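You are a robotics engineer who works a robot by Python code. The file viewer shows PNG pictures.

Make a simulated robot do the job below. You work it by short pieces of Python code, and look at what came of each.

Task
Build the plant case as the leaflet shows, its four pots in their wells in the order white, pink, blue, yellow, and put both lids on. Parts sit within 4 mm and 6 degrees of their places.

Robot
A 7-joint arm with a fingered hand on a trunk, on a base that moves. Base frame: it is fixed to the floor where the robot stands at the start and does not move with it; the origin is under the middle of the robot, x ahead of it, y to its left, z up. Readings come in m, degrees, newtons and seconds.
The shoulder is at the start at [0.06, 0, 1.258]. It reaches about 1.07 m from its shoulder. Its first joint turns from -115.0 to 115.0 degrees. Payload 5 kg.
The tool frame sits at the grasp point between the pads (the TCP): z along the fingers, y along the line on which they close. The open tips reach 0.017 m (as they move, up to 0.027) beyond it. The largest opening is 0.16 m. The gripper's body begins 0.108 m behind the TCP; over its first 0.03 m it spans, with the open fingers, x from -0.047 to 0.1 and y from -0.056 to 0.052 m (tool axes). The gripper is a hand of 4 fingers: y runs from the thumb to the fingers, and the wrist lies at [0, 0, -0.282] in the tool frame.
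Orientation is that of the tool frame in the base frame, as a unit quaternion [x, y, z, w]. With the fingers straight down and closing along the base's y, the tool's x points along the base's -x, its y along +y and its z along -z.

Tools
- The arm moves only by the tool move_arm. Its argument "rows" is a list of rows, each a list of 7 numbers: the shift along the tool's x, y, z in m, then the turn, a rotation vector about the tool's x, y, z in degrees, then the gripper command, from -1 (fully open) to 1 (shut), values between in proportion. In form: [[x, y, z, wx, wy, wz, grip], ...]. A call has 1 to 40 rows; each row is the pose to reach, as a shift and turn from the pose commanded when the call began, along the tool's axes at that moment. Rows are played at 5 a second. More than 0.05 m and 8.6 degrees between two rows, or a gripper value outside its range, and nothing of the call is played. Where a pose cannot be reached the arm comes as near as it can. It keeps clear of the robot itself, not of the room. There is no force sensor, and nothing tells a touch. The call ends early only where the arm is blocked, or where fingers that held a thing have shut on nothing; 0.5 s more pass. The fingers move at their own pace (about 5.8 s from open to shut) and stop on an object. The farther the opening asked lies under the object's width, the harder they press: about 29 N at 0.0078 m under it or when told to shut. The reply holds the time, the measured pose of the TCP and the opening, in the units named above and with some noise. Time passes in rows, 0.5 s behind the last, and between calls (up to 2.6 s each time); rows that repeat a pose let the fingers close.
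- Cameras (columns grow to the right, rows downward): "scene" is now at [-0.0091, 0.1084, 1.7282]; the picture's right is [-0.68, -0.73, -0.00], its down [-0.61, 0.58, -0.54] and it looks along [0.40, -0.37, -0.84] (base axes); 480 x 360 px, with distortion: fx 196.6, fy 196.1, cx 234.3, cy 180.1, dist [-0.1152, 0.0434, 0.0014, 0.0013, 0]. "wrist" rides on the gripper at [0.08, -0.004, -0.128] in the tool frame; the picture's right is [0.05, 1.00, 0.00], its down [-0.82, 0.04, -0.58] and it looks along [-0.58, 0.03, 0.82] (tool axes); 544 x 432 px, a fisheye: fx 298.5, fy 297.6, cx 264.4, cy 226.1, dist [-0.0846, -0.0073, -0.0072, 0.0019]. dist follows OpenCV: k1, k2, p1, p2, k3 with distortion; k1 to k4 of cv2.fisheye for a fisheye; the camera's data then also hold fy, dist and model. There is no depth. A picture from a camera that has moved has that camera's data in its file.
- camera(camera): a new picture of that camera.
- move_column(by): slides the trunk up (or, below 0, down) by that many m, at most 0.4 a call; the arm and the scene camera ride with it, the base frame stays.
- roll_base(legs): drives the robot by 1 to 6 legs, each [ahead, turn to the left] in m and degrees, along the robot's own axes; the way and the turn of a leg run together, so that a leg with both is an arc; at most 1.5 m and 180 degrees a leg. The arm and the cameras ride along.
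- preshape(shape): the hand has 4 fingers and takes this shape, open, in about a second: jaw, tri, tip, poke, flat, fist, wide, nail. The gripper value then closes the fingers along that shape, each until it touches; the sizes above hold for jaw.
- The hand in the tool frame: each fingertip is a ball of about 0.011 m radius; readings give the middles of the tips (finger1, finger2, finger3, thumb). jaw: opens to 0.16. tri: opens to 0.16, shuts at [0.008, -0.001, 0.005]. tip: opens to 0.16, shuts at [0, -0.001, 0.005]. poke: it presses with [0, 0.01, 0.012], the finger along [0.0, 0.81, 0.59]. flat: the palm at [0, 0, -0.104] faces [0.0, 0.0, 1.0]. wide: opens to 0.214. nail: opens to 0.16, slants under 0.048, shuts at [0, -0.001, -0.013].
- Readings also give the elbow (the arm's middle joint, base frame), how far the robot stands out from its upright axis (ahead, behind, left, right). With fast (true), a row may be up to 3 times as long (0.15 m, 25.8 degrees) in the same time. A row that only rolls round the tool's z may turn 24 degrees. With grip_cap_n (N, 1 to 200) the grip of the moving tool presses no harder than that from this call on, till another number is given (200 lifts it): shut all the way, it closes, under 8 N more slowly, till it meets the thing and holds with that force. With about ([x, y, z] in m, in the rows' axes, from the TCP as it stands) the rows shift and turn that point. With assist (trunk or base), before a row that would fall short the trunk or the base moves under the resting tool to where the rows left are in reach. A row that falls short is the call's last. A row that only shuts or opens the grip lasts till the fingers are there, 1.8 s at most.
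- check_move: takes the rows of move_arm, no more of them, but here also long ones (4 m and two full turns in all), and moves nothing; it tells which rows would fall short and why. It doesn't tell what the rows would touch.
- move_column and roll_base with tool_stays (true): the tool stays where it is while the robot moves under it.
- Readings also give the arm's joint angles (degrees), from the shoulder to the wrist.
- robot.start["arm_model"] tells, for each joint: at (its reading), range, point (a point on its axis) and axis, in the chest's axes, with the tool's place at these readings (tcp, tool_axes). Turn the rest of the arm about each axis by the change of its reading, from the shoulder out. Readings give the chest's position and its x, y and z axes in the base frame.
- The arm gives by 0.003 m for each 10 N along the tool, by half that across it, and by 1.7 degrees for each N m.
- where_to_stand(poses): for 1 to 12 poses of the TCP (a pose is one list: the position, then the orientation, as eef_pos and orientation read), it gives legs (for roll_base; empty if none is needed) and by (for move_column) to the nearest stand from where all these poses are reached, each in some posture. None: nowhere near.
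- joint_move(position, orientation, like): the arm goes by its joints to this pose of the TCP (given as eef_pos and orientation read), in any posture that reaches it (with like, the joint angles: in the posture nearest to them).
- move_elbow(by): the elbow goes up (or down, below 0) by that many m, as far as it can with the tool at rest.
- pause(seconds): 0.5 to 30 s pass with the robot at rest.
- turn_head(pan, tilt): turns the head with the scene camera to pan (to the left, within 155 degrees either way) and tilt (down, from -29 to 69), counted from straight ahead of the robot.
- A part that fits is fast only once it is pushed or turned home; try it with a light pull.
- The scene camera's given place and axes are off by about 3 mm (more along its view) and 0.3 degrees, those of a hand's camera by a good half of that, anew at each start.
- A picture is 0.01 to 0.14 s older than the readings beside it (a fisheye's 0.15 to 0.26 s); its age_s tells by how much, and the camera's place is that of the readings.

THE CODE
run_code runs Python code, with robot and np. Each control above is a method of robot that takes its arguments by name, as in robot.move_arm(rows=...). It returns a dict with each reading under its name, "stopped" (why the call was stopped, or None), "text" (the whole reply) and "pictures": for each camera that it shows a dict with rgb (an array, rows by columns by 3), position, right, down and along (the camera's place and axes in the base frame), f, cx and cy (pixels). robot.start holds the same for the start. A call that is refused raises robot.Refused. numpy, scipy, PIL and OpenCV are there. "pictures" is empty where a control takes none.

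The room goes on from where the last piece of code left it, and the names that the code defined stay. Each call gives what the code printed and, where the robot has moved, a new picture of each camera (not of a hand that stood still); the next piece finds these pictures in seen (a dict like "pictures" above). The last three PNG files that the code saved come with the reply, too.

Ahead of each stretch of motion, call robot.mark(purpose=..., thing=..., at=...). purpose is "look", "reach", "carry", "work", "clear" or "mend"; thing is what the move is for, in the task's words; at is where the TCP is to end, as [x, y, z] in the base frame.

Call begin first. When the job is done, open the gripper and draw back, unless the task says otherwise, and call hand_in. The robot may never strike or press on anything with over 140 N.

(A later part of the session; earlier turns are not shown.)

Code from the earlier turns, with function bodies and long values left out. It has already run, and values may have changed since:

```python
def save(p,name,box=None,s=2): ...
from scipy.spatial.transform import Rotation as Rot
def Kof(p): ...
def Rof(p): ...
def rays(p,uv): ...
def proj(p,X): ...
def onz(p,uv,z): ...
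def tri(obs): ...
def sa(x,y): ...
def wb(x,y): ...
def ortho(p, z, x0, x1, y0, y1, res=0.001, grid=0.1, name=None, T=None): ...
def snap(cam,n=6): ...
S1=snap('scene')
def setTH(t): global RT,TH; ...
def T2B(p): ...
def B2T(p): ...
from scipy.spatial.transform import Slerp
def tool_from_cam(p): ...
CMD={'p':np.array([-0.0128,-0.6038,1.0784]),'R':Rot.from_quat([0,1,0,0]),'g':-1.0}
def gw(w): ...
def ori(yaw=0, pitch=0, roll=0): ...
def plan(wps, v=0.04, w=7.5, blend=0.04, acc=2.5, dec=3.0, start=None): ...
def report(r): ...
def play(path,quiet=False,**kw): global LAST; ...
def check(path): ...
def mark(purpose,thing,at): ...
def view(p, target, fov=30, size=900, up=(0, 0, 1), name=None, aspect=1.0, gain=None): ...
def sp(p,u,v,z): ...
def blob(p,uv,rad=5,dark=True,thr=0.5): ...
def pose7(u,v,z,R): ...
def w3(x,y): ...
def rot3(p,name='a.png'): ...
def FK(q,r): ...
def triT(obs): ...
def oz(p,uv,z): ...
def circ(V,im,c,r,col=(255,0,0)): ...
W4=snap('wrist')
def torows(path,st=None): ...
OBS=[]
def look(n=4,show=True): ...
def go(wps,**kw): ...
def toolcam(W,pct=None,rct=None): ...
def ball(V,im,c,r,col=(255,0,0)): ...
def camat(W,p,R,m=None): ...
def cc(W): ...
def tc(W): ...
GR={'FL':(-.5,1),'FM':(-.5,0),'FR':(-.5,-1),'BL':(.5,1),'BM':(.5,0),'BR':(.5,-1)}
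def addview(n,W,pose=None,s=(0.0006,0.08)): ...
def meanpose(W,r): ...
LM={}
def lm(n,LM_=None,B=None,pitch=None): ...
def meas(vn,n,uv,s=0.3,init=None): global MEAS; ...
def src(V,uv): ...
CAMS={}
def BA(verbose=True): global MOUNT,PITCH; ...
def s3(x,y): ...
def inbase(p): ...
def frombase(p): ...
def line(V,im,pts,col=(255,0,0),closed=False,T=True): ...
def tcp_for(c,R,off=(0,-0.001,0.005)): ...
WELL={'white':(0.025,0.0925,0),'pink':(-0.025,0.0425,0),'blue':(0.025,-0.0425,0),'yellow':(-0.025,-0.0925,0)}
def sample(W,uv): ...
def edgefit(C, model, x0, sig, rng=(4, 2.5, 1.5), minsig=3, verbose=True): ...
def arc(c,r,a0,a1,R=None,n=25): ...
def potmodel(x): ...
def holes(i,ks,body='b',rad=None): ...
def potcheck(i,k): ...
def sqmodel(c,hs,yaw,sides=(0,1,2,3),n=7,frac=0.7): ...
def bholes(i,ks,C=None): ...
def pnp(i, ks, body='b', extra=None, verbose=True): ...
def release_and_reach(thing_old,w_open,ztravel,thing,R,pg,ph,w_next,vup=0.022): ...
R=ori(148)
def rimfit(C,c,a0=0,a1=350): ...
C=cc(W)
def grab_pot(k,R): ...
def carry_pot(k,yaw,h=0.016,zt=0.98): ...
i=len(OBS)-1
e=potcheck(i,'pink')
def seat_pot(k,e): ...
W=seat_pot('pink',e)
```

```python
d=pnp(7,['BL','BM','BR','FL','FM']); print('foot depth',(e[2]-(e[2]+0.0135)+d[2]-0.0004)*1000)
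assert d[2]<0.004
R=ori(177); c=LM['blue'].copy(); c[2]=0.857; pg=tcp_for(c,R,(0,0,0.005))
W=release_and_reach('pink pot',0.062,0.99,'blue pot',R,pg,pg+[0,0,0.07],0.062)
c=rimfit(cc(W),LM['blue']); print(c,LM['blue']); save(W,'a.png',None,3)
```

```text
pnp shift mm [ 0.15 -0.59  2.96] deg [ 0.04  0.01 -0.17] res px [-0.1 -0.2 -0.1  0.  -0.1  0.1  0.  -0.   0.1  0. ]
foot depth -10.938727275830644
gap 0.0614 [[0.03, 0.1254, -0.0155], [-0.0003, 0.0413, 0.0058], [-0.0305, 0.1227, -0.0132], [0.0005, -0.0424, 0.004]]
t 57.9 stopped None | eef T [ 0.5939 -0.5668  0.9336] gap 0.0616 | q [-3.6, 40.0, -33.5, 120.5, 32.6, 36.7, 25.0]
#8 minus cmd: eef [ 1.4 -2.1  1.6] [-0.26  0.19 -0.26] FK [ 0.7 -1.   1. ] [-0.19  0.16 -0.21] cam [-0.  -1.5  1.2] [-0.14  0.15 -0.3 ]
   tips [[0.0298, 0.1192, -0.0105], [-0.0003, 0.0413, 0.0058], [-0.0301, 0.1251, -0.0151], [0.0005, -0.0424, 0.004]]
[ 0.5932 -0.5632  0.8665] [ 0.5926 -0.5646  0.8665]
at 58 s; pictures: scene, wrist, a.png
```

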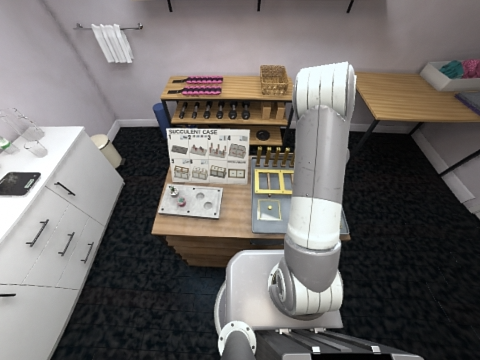

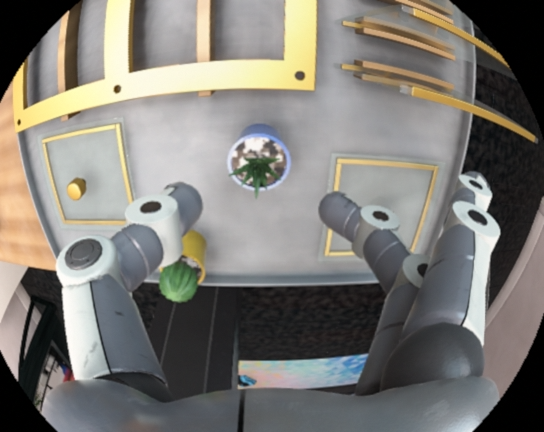

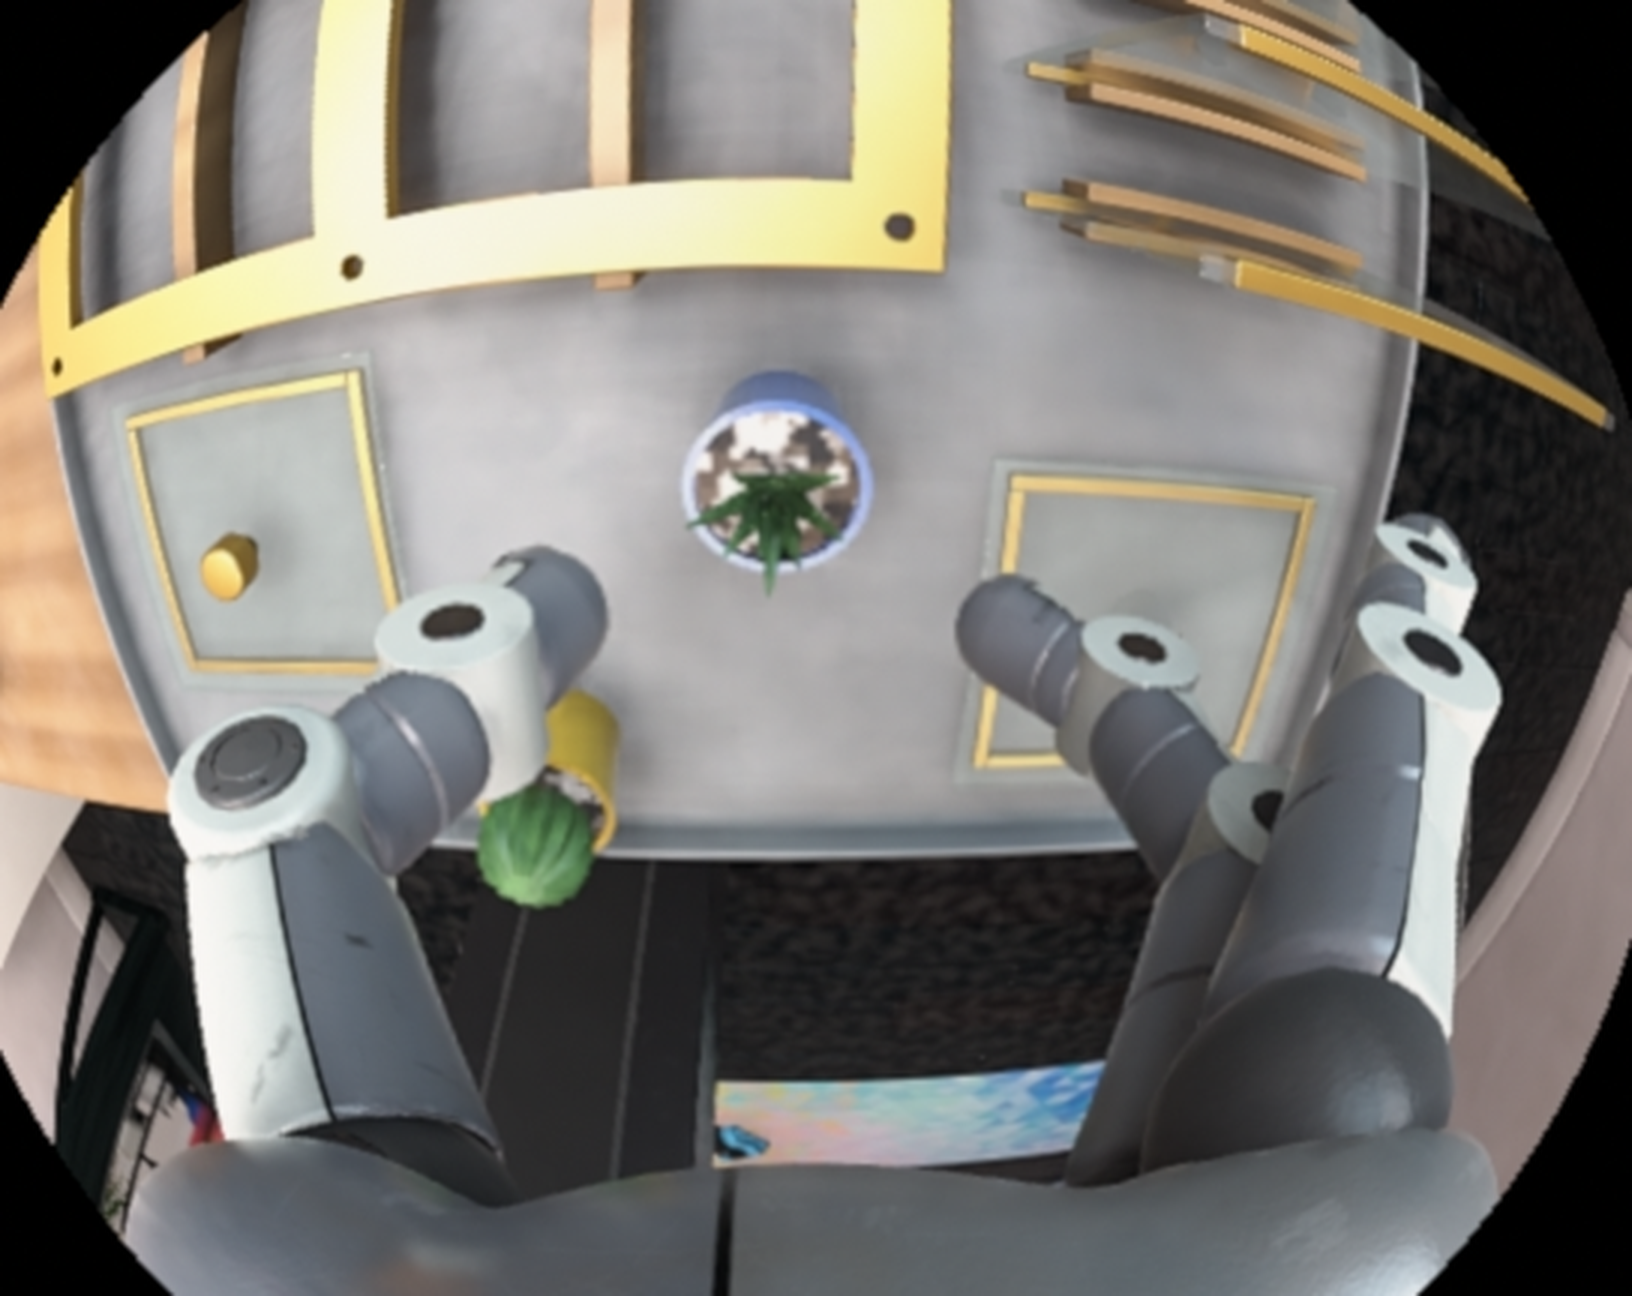

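```python
holes(8,['FL','FM','FR'],'f'); meas(8,'blue',proj(cc(W),T2B(c))[0],0.4); meas(8,'knobL',s3(222,574),0.6)
meas(8,'p1TL',s3(1235,273),0.7,[0.662,-0.632,0.945]); meas('W3','p1TL',w3(822,849),0.7)
meas(8,'p1TR',s3(1607,421),0.7,[0.662,-0.742,0.945]); meas('W3','p1TR',w3(1138,780),0.7)
meas(8,'p1BL',s3(1025,199),0.7,[0.662,-0.632,0.83]); meas('W3','p1BL',w3(822,1028),0.7)
meas(8,'p2TL',s3(1241,36),0.7,[0.70,-0.632,0.945]); meas('W3','p2TL',w3(793,762),0.7)
BA(False); print({k:v for k,v in LM.items() if k[0]=='p' or k=='blue'})
assert LM['p1TL'][2]<0.958
W=grab_pot('blue',R)
assert 0.038<LAST['finger_gap']<0.045
W=carry_pot('blue',180); i=len(OBS)-1
print({k:proj(cc(W),T2B(lm('b:'+k)))[0].round() for k in GR})
pnp(i,['BM','BR']); e=potcheck(i,'blue')
```

```text
hole FL [ 18.6 121.8] [ 0.5 -1.3]
  hole FM [116.8  88.7] [-0.7  0.2]
  hole FR [299.6  75.3] [-1.8  2. ]
mount mm [ 0.9912  1.6198 -0.0289] +- [0.6078 0.5431 1.397 ] deg [-0.017   0.0991  0.0015] pitch 0.1345+-0.0004
f [ 0.7244 -0.4574  0.8579] yaw -0.21 +- [0.7475 0.6237 1.6736]
b [0.6007 0.0163 0.8515] yaw -3.10 +- [0.7417 0.7284 1.6952]
 view 6 [-0.6 -0.4  0.4] [-0.04  0.01 -0.17] 4 []
 view 8 [ 0.7 -1.1  1.6] [ 0.02 -0.04  0.15] 9 [('f:FR', 0.7), ('blue', 0.6)]
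{'blue': array([ 0.5928, -0.5644,  0.8653]), 'pink': array([ 0.5191, -0.5691,  0.8647]), 'p1TL': array([ 0.6645, -0.6282,  0.9496]), 'p1TR': array([ 0.6639, -0.7397,  0.9503]), 'p1BL': array([ 0.6648, -0.6282,  0.8293]), 'p2TL': array([ 0.7039, -0.6284,  0.95  ])}
t 60.8 stopped None | eef T [ 0.5937 -0.5659  0.8622] gap 0.0398 | q [3.0, 48.1, -25.1, 118.5, 42.3, 28.1, 20.9]
#9 minus cmd: eef [ 0.9 -1.5  0.2] [-0.26  0.19 -0.26] FK [-0.6  0.2 -1. ] [-0.17  0.17 -0.22] cam [ 0.1  0.2 -0.3] [-0.1   0.06 -0.26]
   tips [[0.0294, 0.1102, -0.0035], [-0.0004, 0.0283, 0.0057], [-0.0294, 0.1094, -0.0023], [0.0003, -0.032, 0.0027]]
t 65.6 stopped None | eef T [ 0.624  -0.026   0.8986] gap 0.0393 | q [-61.0, 55.0, -32.9, 96.3, 29.1, 48.8, 86.1]
#10 minus cmd: eef [ 0.6  1.5 -2.9] [-0.02  0.11  0.  ] FK [ 0.9  1.5 -4.1] [-0.12  0.22 -0.04] cam [ 0.2  0.6 -2.9] [ 0.07  0.11 -0.17]
   tips [[0.0296, 0.095, 0.0036], [-0.0004, 0.0291, 0.0063], [-0.0301, 0.0951, 0.0044], [-0.0007, -0.0316, 0.0037]]
{'FL': array([ 71., 250.]), 'FM': array([199., 268.]), 'FR': array([354., 279.]), 'BL': array([ 44., 118.]), 'BM': array([199., 106.]), 'BR': array([403., 134.])}
pnp shift mm [0.48 1.89 2.94] deg [-0.01 -0.   -0.02] res px [-0. -0.  0.  0.]
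edgefit n 70 / 70 med px 0.10
pot [-0.384  -0.5138 -5.6624] [0.5185 0.5041] [22.3416 18.867 ]
foot in tool [-0.032  -0.8758 34.3344] foot minus well top (mm) [ 0.4536  2.7612 18.6061]
at 66 s; pictures: scene, wrist, a.png
```

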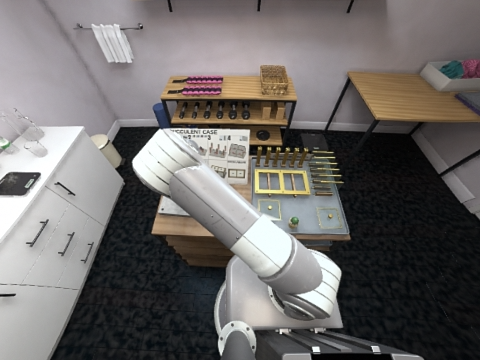

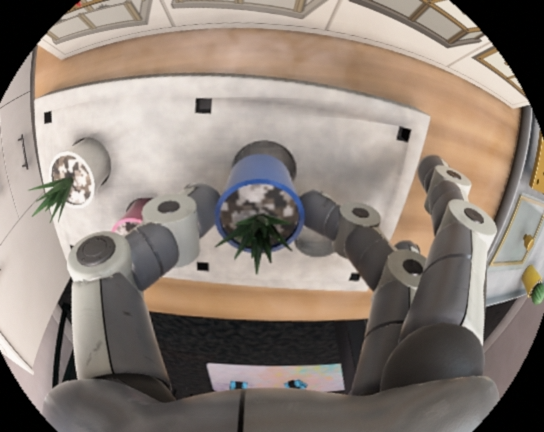

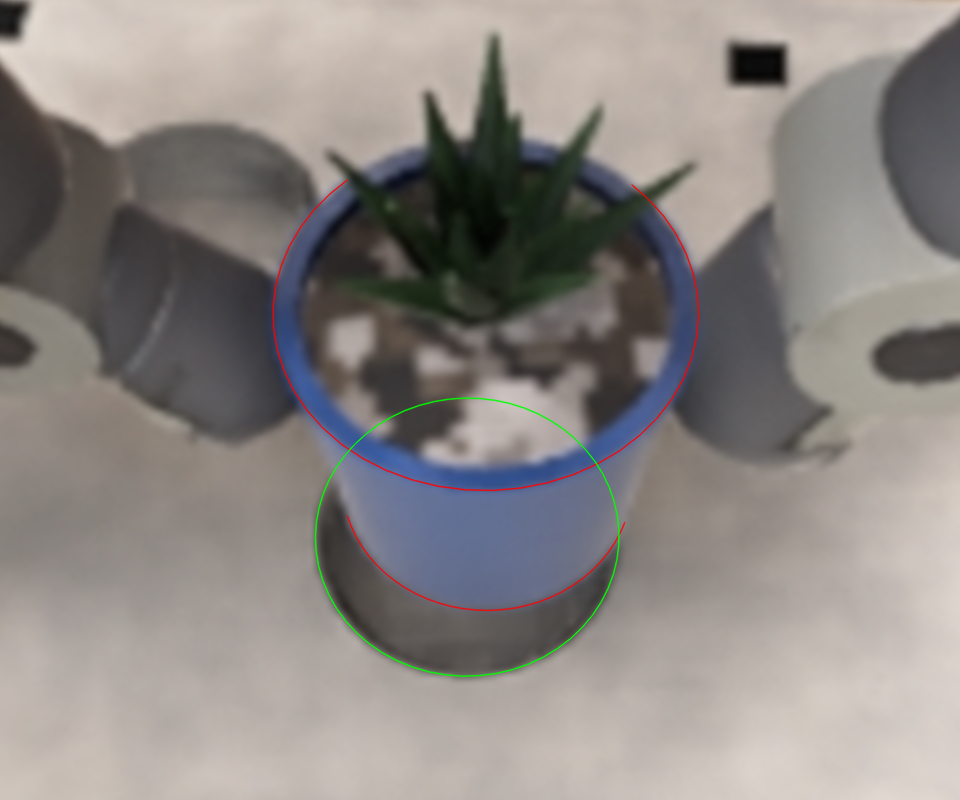

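```python
pnp(i,['BM','BR','BL','FM']); e=potcheck(i,'blue')
assert np.abs(e[:2]).max()<0.004
e[2]-=0.001
W=seat_pot('blue',e); i=len(OBS)-1; pnp(i,['BM','BL','FM'])
```

```text
pnp shift mm [0.59 1.94 3.04] deg [-0.04  0.11 -0.04] res px [-0.   0.  -0.  -0.1  0.1 -0.1 -0.1  0.2]
edgefit n 70 / 70 med px 0.10
pot [-0.384  -0.5138 -5.6624] [0.5185 0.5041] [22.3416 18.867 ]
foot in tool [-0.032  -0.8758 34.3344] foot minus well top (mm) [ 0.4919  2.794  18.7006]
t 67.5 stopped None | eef T [ 0.6221 -0.0291  0.8717] gap 0.0404 | q [-59.8, 57.3, -31.2, 96.1, 31.7, 45.7, 85.5]
#11 minus cmd: eef [-0.8  1.2  1.4] [ 0.    0.   -0.11] FK [0.7 2.  1.5] [ 0.11 -0.05 -0.03] cam [-0.1 -0.4  2.2] [ 0.04  0.09 -0.14]
   tips [[0.0296, 0.095, 0.0036], [0.0004, 0.0286, 0.0056], [-0.0301, 0.0951, 0.0044], [-0.0011, -0.0332, 0.0039]]
pnp shift mm [0.41 1.08 4.3 ] deg [ 0.   -0.03 -0.02] res px [-0.   0.1 -0.1 -0.1  0.1 -0. ]
at 67 s; pictures: scene, wrist, a.png
```

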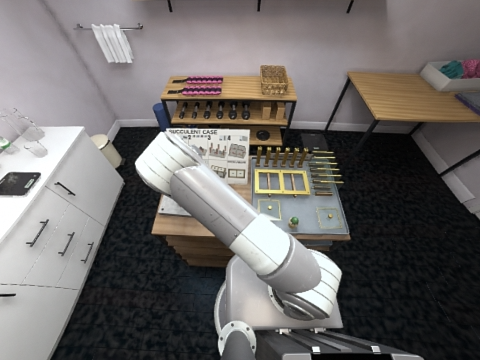

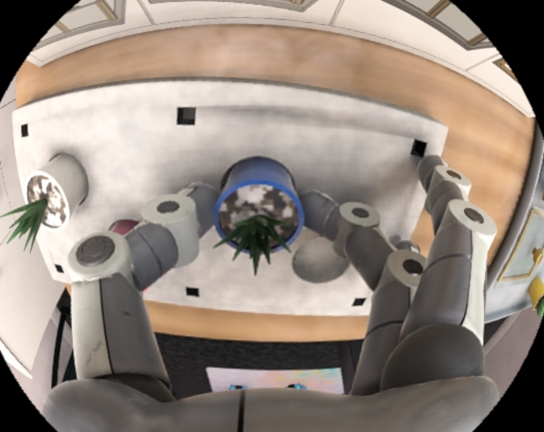

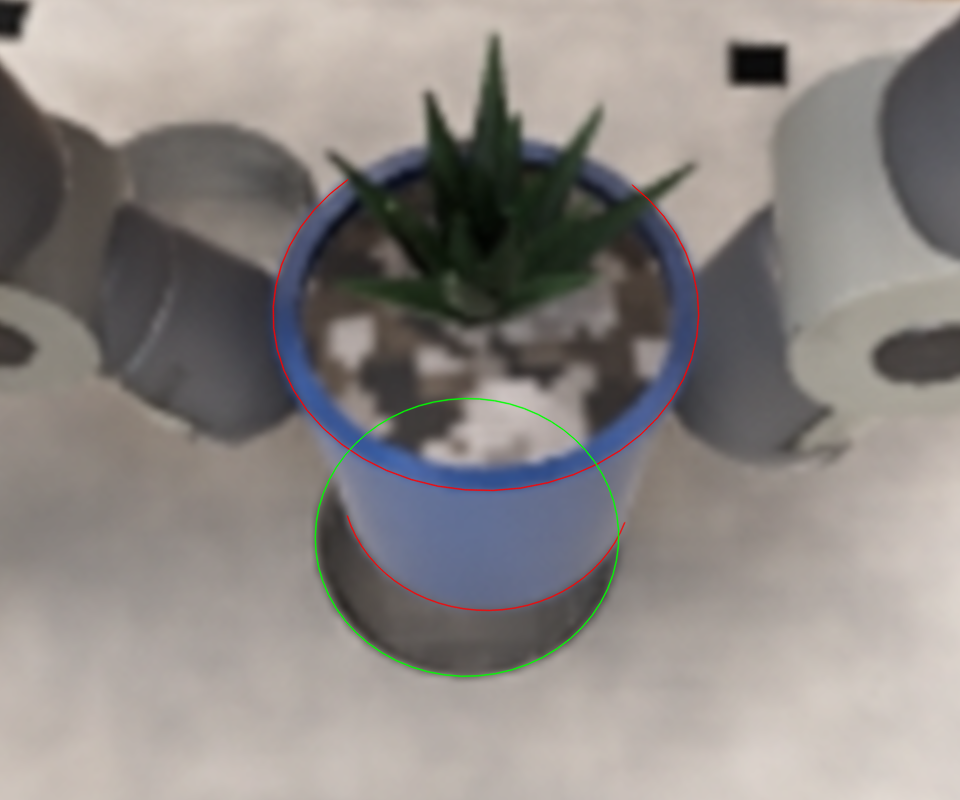

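```python
def plan(wps,v=0.04,w=7.8,blend=0.04,acc=2.5,dec=None,start=None):
    st=start or CMD
    tail=dec if dec is not None else [0.7,0.4,0.15,0.03]
    Ps=[st['p']];Rs=[st['R']];Gs=[st['g']];Vs=[]
    for wp in wps:
        Ps.append(np.asarray(wp[0],float)); Rs.append(wp[1] if len(wp)>1 and wp[1] is not None else Rs[-1]); Gs.append(wp[2] if len(wp)>2 and wp[2] is not None else Gs[-1]); Vs.append(wp[3] if len(wp)>3 else v)
    n=len(Ps)-1; Ps=np.array(Ps); sl=Slerp(np.arange(n+1),Rot.concatenate(Rs))
    t=np.linspace(0,n,n*200+1)
    lin=lambda tt: np.stack([np.interp(tt,np.arange(n+1),Ps[:,k]) for k in range(3)],-1)
    X=lin(t); L=np.linalg.norm(np.diff(Ps,axis=0),axis=1)
    for i in range(1,n):
        b=blend[i-1] if hasattr(blend,'__len__') else blend
        b=min(b,0.49*L[i-1],0.49*L[i])
        if b<1e-4: continue
        t0=i-b/L[i-1]; t1=i+b/L[i]; m=(t>=t0)&(t<=t1)
        s=np.interp(t[m],[t0,i,t1],[0,.5,1])[:,None]
        X[m]=(1-s)**2*lin(t0)+2*s*(1-s)*Ps[i]+s**2*lin(t1)
    RR=sl(t); dA=np.degrees((RR[:-1].inv()*RR[1:]).magnitude()); dX=np.linalg.norm(np.diff(X,axis=0),axis=1)
    vv=np.array(Vs,float)[np.minimum(((t[:-1]+t[1:])/2).astype(int),n-1)]
    A=0.011   # change of step per row
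    for j in range(1,len(vv)): vv[j]=min(vv[j],np.sqrt(vv[j-1]**2+2*A*dX[j]))
    for j in range(len(vv)-2,-1,-1): vv[j]=min(vv[j],np.sqrt(vv[j+1]**2+2*A*dX[j]))
    G=np.interp(t,np.arange(n+1),Gs)
    ds=np.maximum(np.maximum(dX/vv,dA/w),1e-7); S=np.r_[0,np.cumsum(ds)]
    N=max(1,int(np.ceil(S[-1])))
    while True:
        k=np.arange(N); sp=np.minimum(np.minimum(1,(k+1)/acc),np.r_[np.ones(N),tail][-N:])
        if sp.sum()>=S[-1]: break
        N+=1
    ss=np.cumsum(sp)/sp.sum()*S[-1]; tt=np.clip(np.interp(ss,S,t),0,n); tt[-1]=n
    return [(np.array([np.interp(a,t,X[:,k]) for k in range(3)]),sl(a),float(np.interp(a,t,G))) for a in tt]
def addsettled(i,s=(0.0008,0.1)): addview(i,OBS[i],meanpose(OBS[i],OBS[i]['r']),s)
for j,ks in ((3,['BL','FM','FL']),(7,['BL','BM','BR','FL','FM']),(11,['BM','BL','FM']),(10,['BM','BR','BL','FM'])):
    bholes(j,ks); addsettled(j)
for j in (2,6,10): addsettled(j,(0.0025,0.15))
for j in (0,4,8): addsettled(j,(0.0012,0.12))
addsettled(1)
holes(5,['FM'],'f'); addsettled(5); holes(9,['FM','FR'],'f'); addsettled(9)
BA(False); print(LM['yellow'])
R=ori(170); c=LM['yellow'].copy(); c[2]=0.857; pg=tcp_for(c,R,(0,0,0.005))
W=release_and_reach('blue pot',0.062,0.98,'yellow pot',R,pg,pg+[0,0,0.08],0.062)
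c=rimfit(cc(W),LM['yellow'],-110,110); print(c,LM['yellow'])
ortho(cc(W),LM['yellow'][2],0.43,0.55,-0.56,-0.42,0.0002,grid=0.02,name='a.png',T=T2B);
```

```text
hole BL [-0.5 -0.3  5.1]
  hole FM [-1.6 -0.4  4.8]
  hole FL [-1.2  0.2  4.9]
  hole BL [-0.3  0.1  5. ]
  hole BM [-0.2 -0.2  5. ]
  hole BR [-0.1 -0.7  4.9]
  hole FL [-0.6  0.3  4.9]
  hole FM [-0.6 -0.   4.9]
  hole BM [ 0. -0.  5.]
  hole BL [-0.1 -0.1  4.9]
  hole FM [-0.   0.1  4.9]
  hole BM [-0. -0.  5.]
  hole BR [-0.  -0.   4.9]
  hole BL [-0.   0.1  4.9]
  hole FM [ 0.2 -0.   4.9]
  hole FM [ 15.4 132.9] [-2.7 -0.7]
  hole FM [ 65.1 114.6] [-0.9  0.2]
  hole FR [321.9  89.2] [-0.6 -0.5]
mount mm [ 1.4918  1.1411 -0.1729] +- [0.582  0.5193 1.4158] deg [ 0.0041  0.1047 -0.0069] pitch 0.1351+-0.0004
f [ 0.7247 -0.4577  0.8571] yaw -0.26 +- [0.7137 0.6122 1.6327]
b [0.6003 0.017  0.8482] yaw -3.15 +- [0.6137 0.5971 1.6051]
 view 5 [2.  0.2 1. ] [ 0.03 -0.03 -0.03] 1 []
 view 9 [-0.1 -0.2 -0.1] [0.   0.   0.06] 2 []
[ 0.4854 -0.4912  0.8643]
gap 0.0616 [[0.0298, 0.124, -0.014], [-0.0002, 0.0408, 0.0059], [-0.0293, 0.1237, -0.0136], [0.0, -0.0431, 0.0038]]
t 73.4 stopped None | eef T [ 0.4839 -0.489   0.9419] gap 0.0619 | q [-10.9, 28.3, -33.1, 142.4, 42.3, 23.0, 30.8]
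#12 minus cmd: eef [-1.5  2.2 -0.1] [-0.14  0.33  0.04] FK [-2.3  1.5 -0.7] [-0.26  0.34  0.03] cam [-2.4  0.7 -0.8] [-0.22  0.22 -0.05]
   tips [[0.0298, 0.124, -0.014], [-0.0002, 0.0408, 0.0059], [-0.0293, 0.1237, -0.0136], [0.0, -0.0431, 0.0038]]
[ 0.4864 -0.4929  0.8643] [ 0.4854 -0.4912  0.8643]
at 73 s; pictures: scene, wrist, a.png
```

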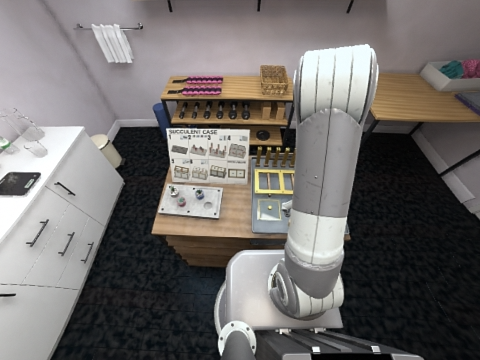

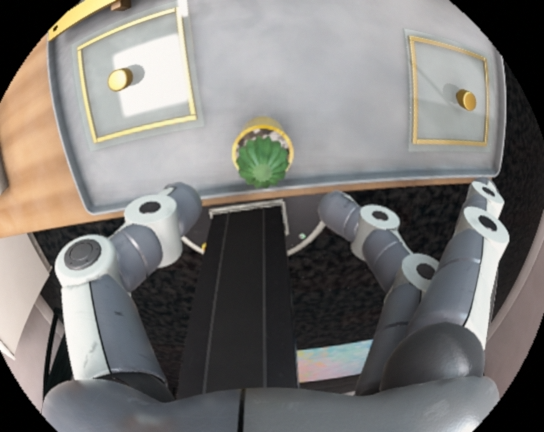

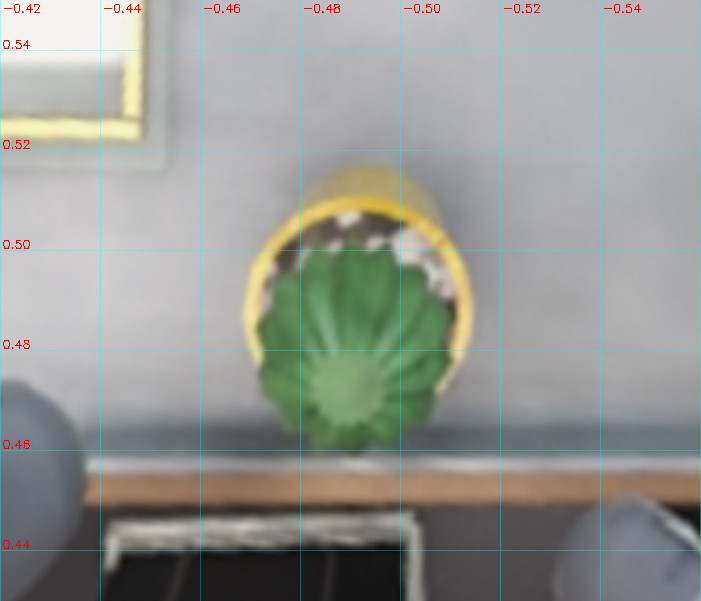

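```python
LM['yellow'][:2]=[0.4862,-0.492]
def grab_pot(k,R):
    c=LM[k].copy(); c[2]=0.856; pg=tcp_for(c,R,(0,0,0.005))
    path=plan([(pg,R,None)],v=0.02); ch=check(path); assert ch.startswith('every'),ch
    path.append((pg,R,gw(0.0372)))
    mark('reach',k+' pot',pg); play(path); return look()
W=grab_pot('yellow',R)
assert 0.038<LAST['finger_gap']<0.045
W=carry_pot('yellow',185); i=len(OBS)-1
print({k:proj(cc(W),T2B(lm('b:'+k)))[0].round() for k in GR})
pnp(i,['BM','BR','FM']); e=potcheck(i,'yellow')
```

```text
t 76.9 stopped None | eef T [ 0.4854 -0.4913  0.86  ] gap 0.0380 | q [14.5, 39.5, -6.3, 139.0, 62.9, 4.8, 17.3]
#13 minus cmd: eef [-0.8  0.7 -1. ] [-0.14  0.33  0.04] FK [-0.3  0.8 -1.5] [-0.22  0.23  0.1 ] cam [-1.5 -0.1 -0.5] [-0.14  0.2  -0.02]
   tips [[0.03, 0.1009, 0.0017], [0.0003, 0.0293, 0.0064], [-0.0305, 0.1002, 0.0026], [0.0001, -0.0311, 0.0033]]
Traceback (most recent call last):
  File "code33", line 9, in <module>
    assert 0.038<LAST['finger_gap']<0.045
           ^^^^^^^^^^^^^^^^^^^^^^^^^^^^^^
AssertionError
at 77 s; pictures: scene, wrist
```

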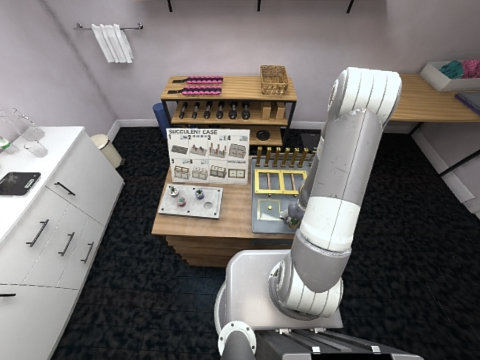

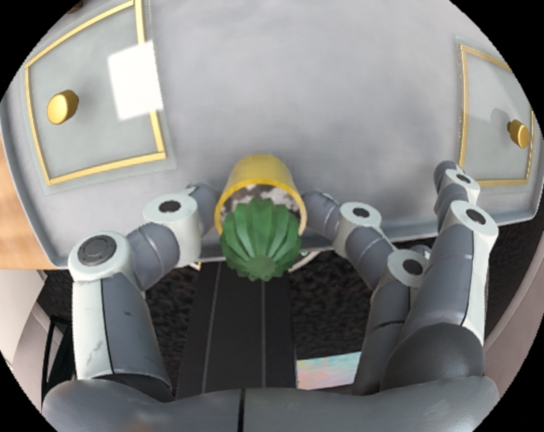

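```python
CMD['g']=gw(0.0338)
W=carry_pot('yellow',185); i=len(OBS)-1
print({k:proj(cc(W),T2B(lm('b:'+k)))[0].round() for k in GR})
pnp(i,['BM','BR','FM']); e=potcheck(i,'yellow')
```

```text
t 81.5 stopped None | eef T [ 0.5713 -0.0743  0.8966] gap 0.0372 | q [-61.2, 48.0, -29.8, 110.7, 32.6, 37.9, 80.2]
#14 minus cmd: eef [ 1.  -0.3 -1.6] [-0.29 -0.3  -0.23] FK [ 0.9  1.1 -2.7] [-0.29 -0.22 -0.19] cam [-0.   0.9 -1.8] [-0.19 -0.14 -0.22]
   tips [[0.0293, 0.0947, 0.0042], [0.0003, 0.0293, 0.0064], [-0.0302, 0.0949, 0.0046], [-0.0004, -0.0306, 0.0044]]
{'FL': array([ 22., 187.]), 'FM': array([132., 205.]), 'FR': array([307., 233.]), 'BL': array([23., 56.]), 'BM': array([144.,  26.]), 'BR': array([360.,  56.])}
pnp shift mm [ 0.3  -0.12 -0.86] deg [-0.05 -0.11 -0.18] res px [-0.1 -0.   0.1  0.2  0.  -0.2]
edgefit n 65 / 70 med px 0.11
pot [-0.1791 -0.2623 -6.1333] [1.0511 0.6878] [22.8838 19.2425]
foot in tool [ 0.3011 -0.9961 33.8571] foot minus well top (mm) [ 0.5823  0.8685 15.2872]
at 81 s; pictures: scene, wrist, a.png
```

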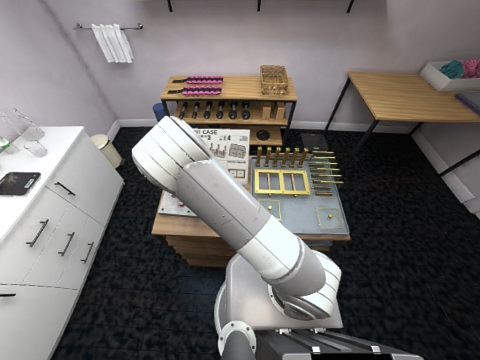

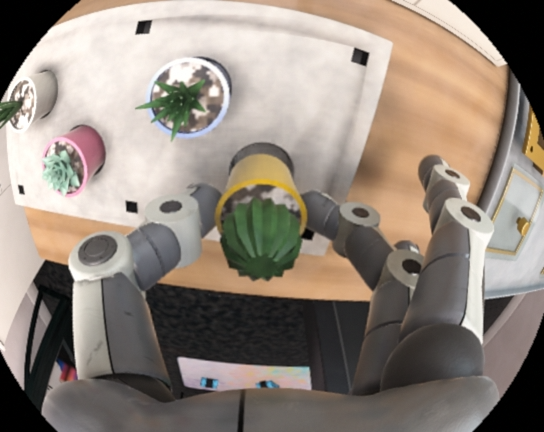

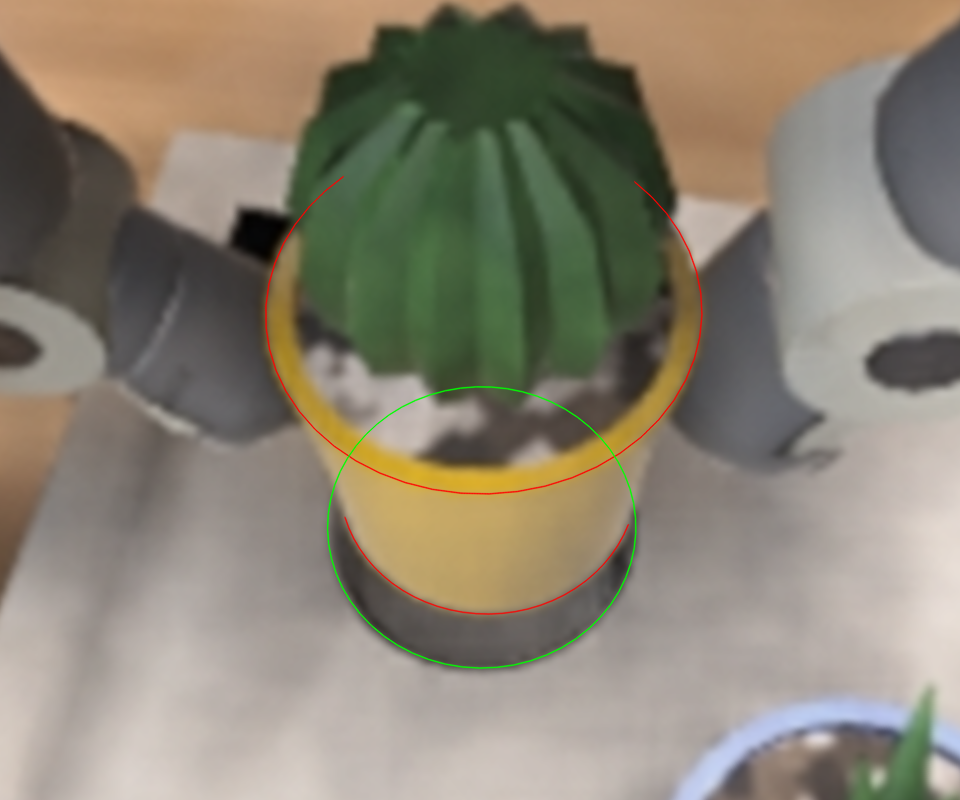

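```python
W=seat_pot('yellow',e); i=len(OBS)-1; d=pnp(i,['BM','BR','FM']); print('depth',(-0.0135+d[2]+0.00086)*1000)
C4=dict(CAMS['W3']); C4['rgb']=W4['rgb']
Va=view(C4,T2B([0.85,-0.47,0.90]),fov=30,size=1000,aspect=1.5,name='a.png',gain=0.8)
Vb=view(CAMS['W2'],T2B([0.85,-0.55,0.91]),fov=17,size=1000,aspect=1.0,name='b.png',gain=0.8)
Vc=view(CAMS[0],T2B([0.85,-0.53,0.86]),fov=26,size=900,aspect=1.5,name='c.png',gain=0.8)
```

```text
t 83.2 stopped None | eef T [ 0.57   -0.0754  0.87  ] gap 0.0378 | q [-59.4, 50.8, -27.4, 110.1, 35.5, 34.9, 79.2]
#15 minus cmd: eef [ 0.3 -0.5  0.6] [-0.15 -0.38 -0.23] FK [-0.3  0.6 -0.5] [-0.27 -0.22 -0.16] cam [-1.2 -0.5  2.2] [-0.14 -0.25 -0.32]
   tips [[0.0293, 0.0947, 0.0042], [-0.001, 0.0278, 0.0055], [-0.0302, 0.0949, 0.0046], [-0.0004, -0.0306, 0.0044]]
pnp shift mm [0.7  0.19 0.78] deg [-0.03 -0.13 -0.18] res px [-0.2 -0.1  0.   0.2  0.1 -0.1]
depth -11.859972138670278
at 83 s; pictures: scene, wrist, a.png, b.png, c.png
```

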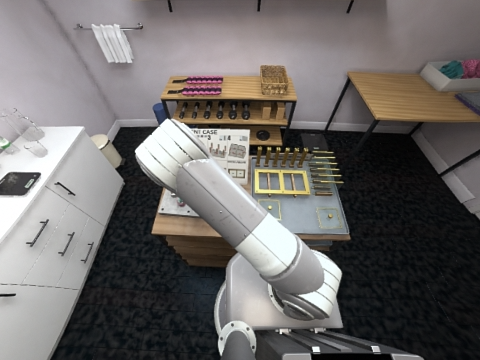

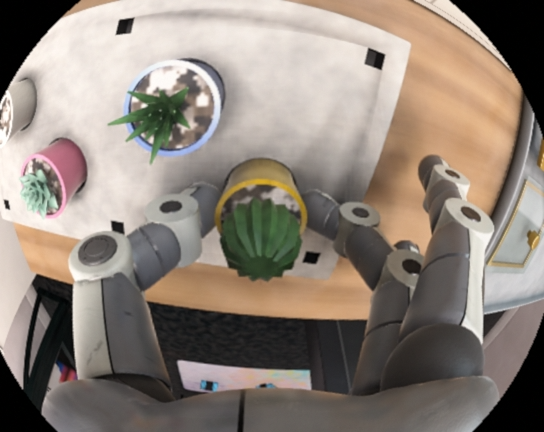

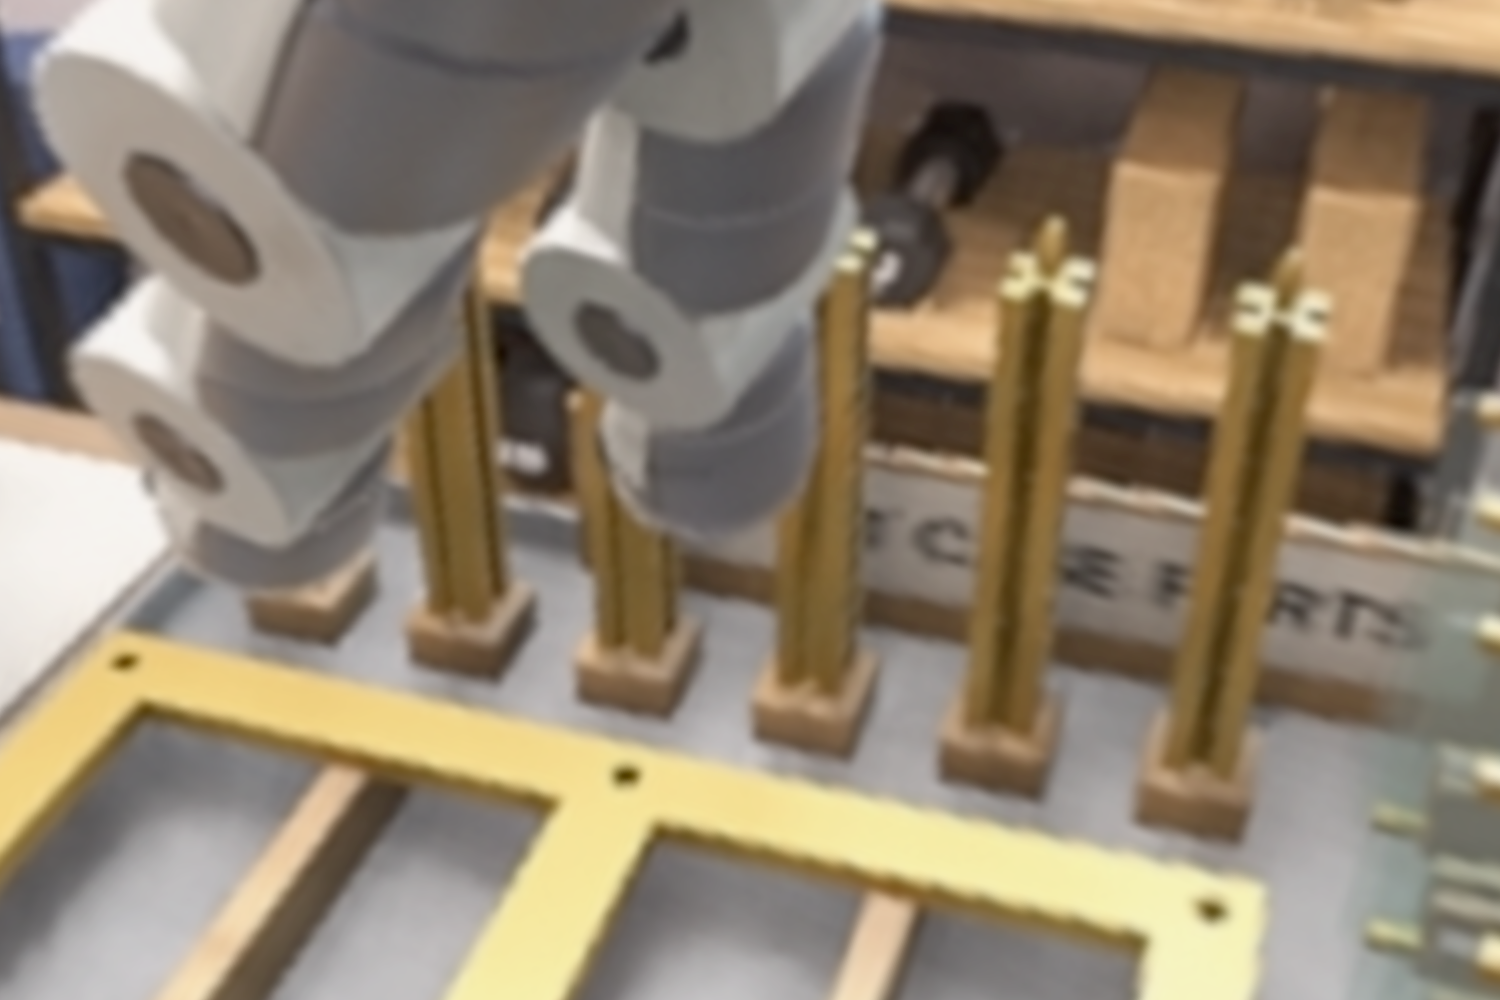

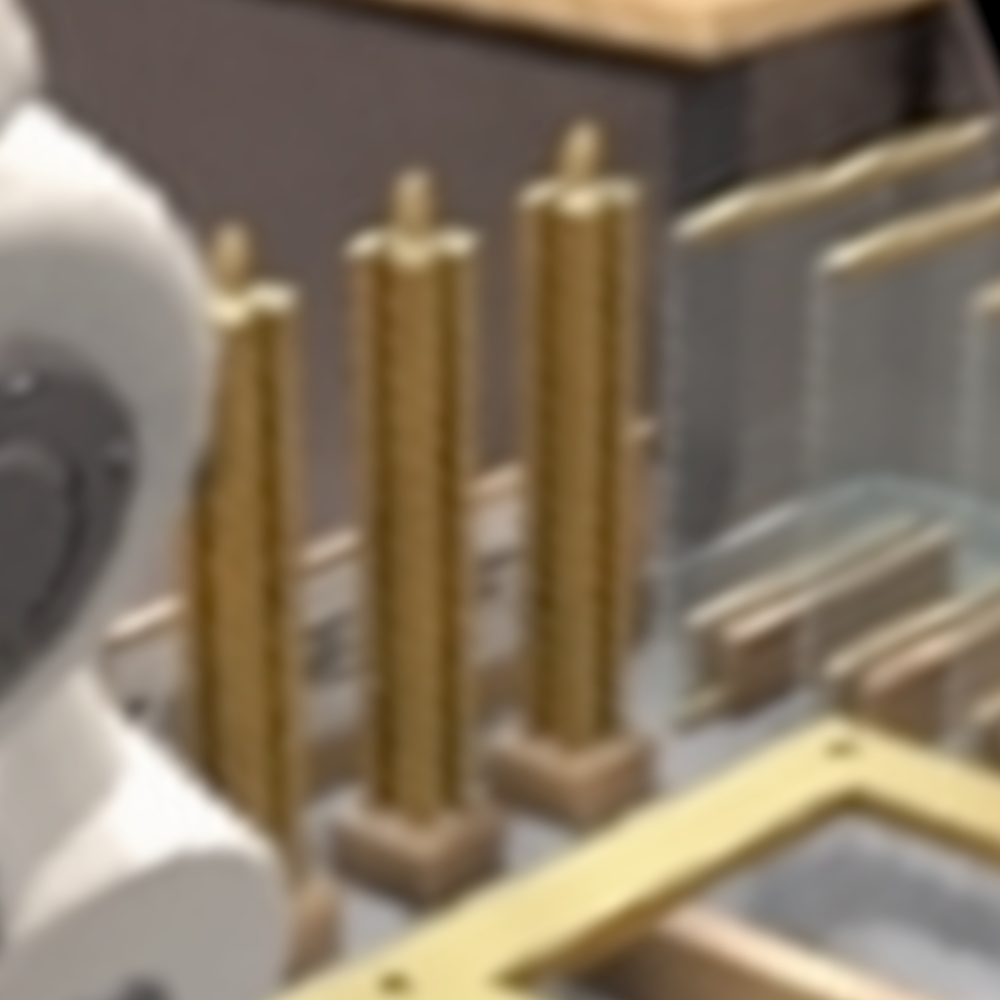

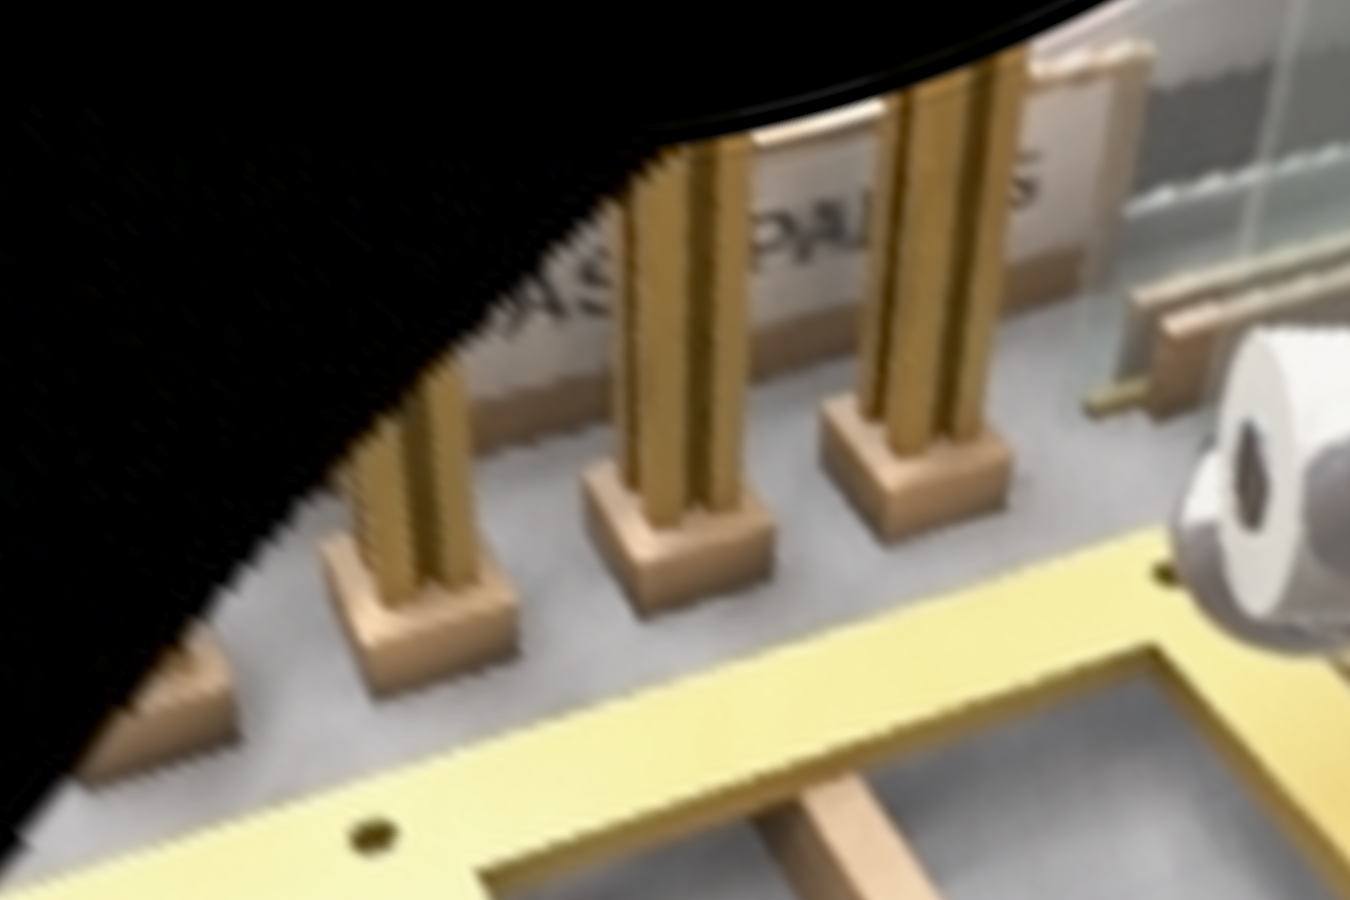

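```python
print('top6',triT([(Va,(1283,310)),(Vb,(581,194))]),'top5',triT([(Va,(1047,278)),(Vb,(414,244))]))
print('pin6',triT([(Va,(1294,248)),(Vb,(584,122))]),'pin5',triT([(Va,(1055,216)),(Vb,(414,171))]))
print('blk6 FL top',triT([(Va,(1140,782)),(Vb,(578,780)),(Vc,(888,482))]),'bot',triT([(Va,(1137,825)),(Vb,(580,825)),(Vc,(888,545))]))
print('blk5 FL top',triT([(Va,(941,742)),(Vb,(424,858)),(Vc,(643,555))]),'bot',triT([(Va,(942,782)),(Vb,(425,903)),(Vc,(648,618))]))
print('blk6 FR top',triT([(Va,(1252,797)),(Vc,(1015,455))]))
print(oz(Va,[(249,603),(408,632),(575,665),(754,703),(941,742),(1140,782)],0.84))
print(oz(Va,[(1238,296),(1330,330),(1236,325),(1332,296)],0.962))
```

```text
top6 (array([ 0.8597, -0.5856,  0.9665]), [0.0005, 0.0005]) top5 (array([ 0.8597, -0.5352,  0.9664]), [0.0001, 0.0001])
pin6 (array([ 0.8588, -0.5855,  0.9818]), [0.0002, 0.0002]) pin5 (array([ 0.8598, -0.5355,  0.9813]), [0.0001, 0.0001])
blk6 FL top (array([ 0.8477, -0.5724,  0.8389]), [0.0005, 0.0004, 0.0009]) bot (array([ 0.8462, -0.5728,  0.8263]), [0.0011, 0.0016, 0.0009])
blk5 FL top (array([ 0.8466, -0.5224,  0.8395]), [0.0008, 0.0005, 0.0012]) bot (array([ 0.8457, -0.523 ,  0.8271]), [0.001, 0.0015, 0.0007])
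blk6 FR top (array([ 0.8475, -0.599 ,  0.8393]), [0.0013, 0.0013])
[[ 0.842  -0.3261  0.84  ]
 [ 0.8439 -0.374   0.84  ]
 [ 0.8448 -0.4227  0.84  ]
 [ 0.8447 -0.4728  0.84  ]
 [ 0.8449 -0.5224  0.84  ]
 [ 0.8457 -0.5724  0.84  ]]
[[ 0.8728 -0.5756  0.962 ]
 [ 0.8633 -0.5959  0.962 ]
 [ 0.8594 -0.5765  0.962 ]
 [ 0.8791 -0.5954  0.962 ]]
at 83 s; pictures: none, as the robot has not moved
```

```python
Xb=triT([(CAMS['W2'],w3(1219,823)),(CAMS['W3'],w3(152,968))]); print('bottom right',Xb)
S5=snap('scene')
print('top right',triT([(CAMS['W3'],w3(58,410)),(S1,(150+897/11-.45,85+85/11-.45))]))
d=rays(CAMS['W3'],w3(58,410))[0]; o=B2T(CAMS['W3']['position']); dT=B2T(d); print(o+dT*(Xb[0][1]-o[1])/dT[1])
d=rays(CAMS['W2'],w3(1251,450))[0]; o=B2T(CAMS['W2']['position']); dT=B2T(d); print(o+dT*(Xb[0][1]-o[1])/dT[1])
print('bottom left',triT([(CAMS['W2'],w3(448,783)),(CAMS[2],s3(712,84))]))
save(S5,'a.png',(150,115,360,245),7)
```

```text
bottom right (array([ 0.7203, -0.273 ,  0.8252]), [0.0008, 0.0008])
top right (array([ 0.8669, -0.2773,  1.0927]), [0.0074, 0.0074])
[ 0.8659 -0.273   1.086 ]
[ 0.8161 -0.273   0.9994]
bottom left (array([0.7236, 0.1491, 0.823 ]), [0.0013, 0.0013])
at 83 s; pictures: a.png
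```

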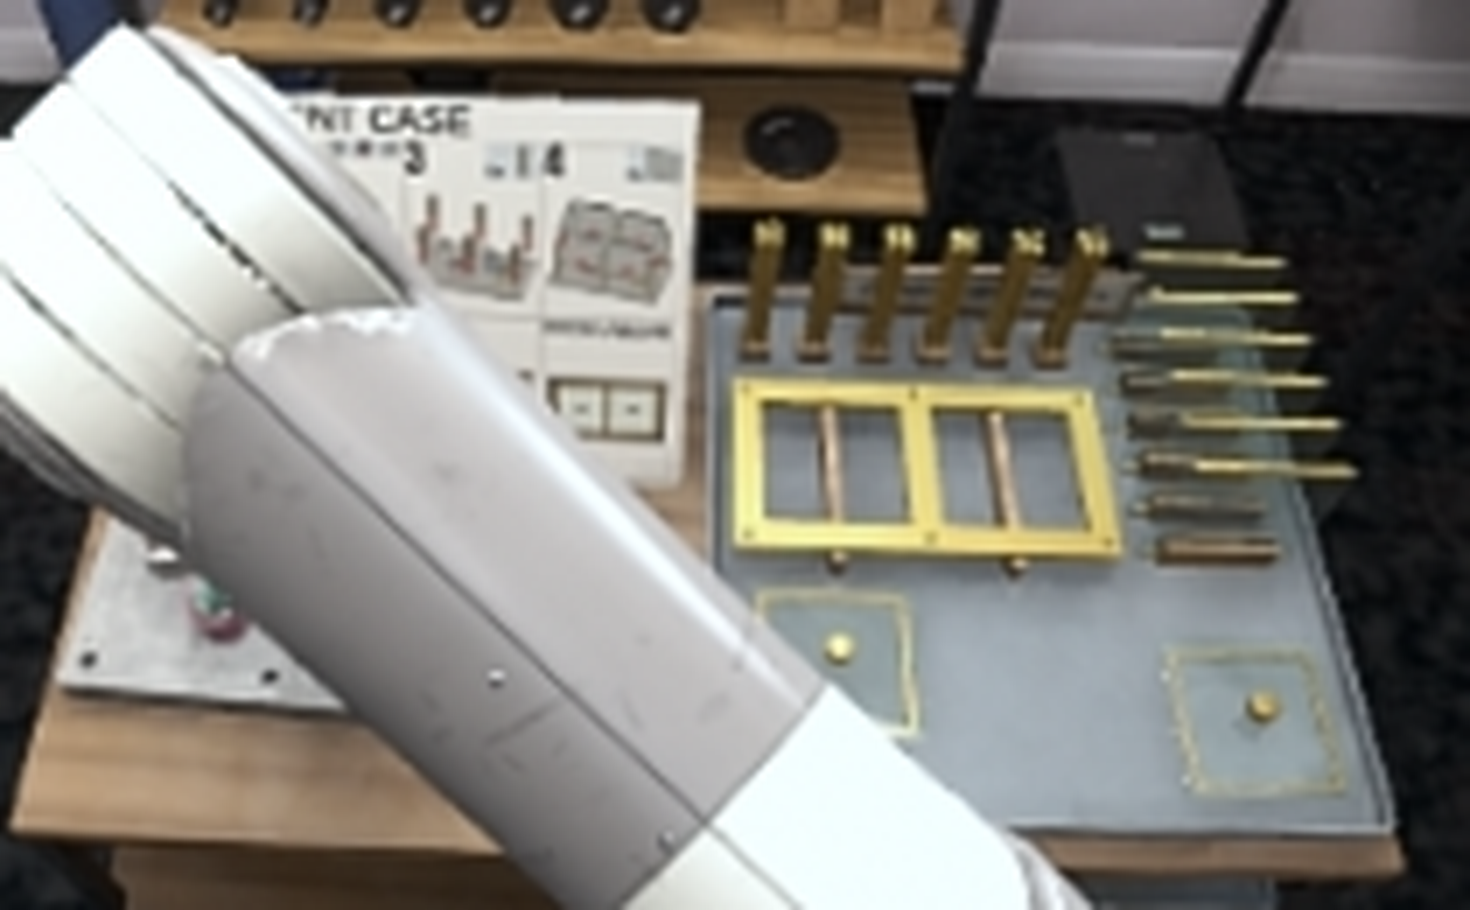

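```python
POST={k:np.array([0.8595,-0.3355-0.05*(k-1),0.9665]) for k in range(1,7)}
GD=0.016
R=ori(270); pg=tcp_for(POST[6]-[0,0,GD],R,(0,-0.0005,0.005))
W=release_and_reach('yellow pot',0.062,1.0,'post',R,pg,pg+[0,0,0.055],0.038); i=len(OBS)-1
ortho(cc(W),0.9665,0.80,0.92,-0.68,-0.44,0.0002,grid=0.02,name='a.png',T=T2B); save(W,'b.png',None,3)
```

```text
gap 0.0618 [[0.0297, 0.1194, -0.0103], [-0.0001, 0.0407, 0.0063], [-0.0301, 0.124, -0.0134], [-0.0007, -0.0437, 0.0037]]
t 89.8 stopped None | eef T [ 0.8602 -0.5855  1.0105] gap 0.0370 | q [10.4, 57.4, -15.5, 61.0, -6.5, 74.5, -44.3]
#16 minus cmd: eef [0.2 0.  0. ] [-0.25  0.04 -0.09] FK [ 0.4 -0.7 -0.4] [-0.28  0.01  0.05] cam [-0.4 -1.7 -0.3] [-0.2   0.14 -0.12]
   tips [[0.0298, 0.1247, -0.0154], [0.0004, 0.0293, 0.0056], [-0.0305, 0.1231, -0.013], [0.0, -0.0308, 0.0047]]
at 90 s; pictures: scene, wrist, a.png, b.png
```

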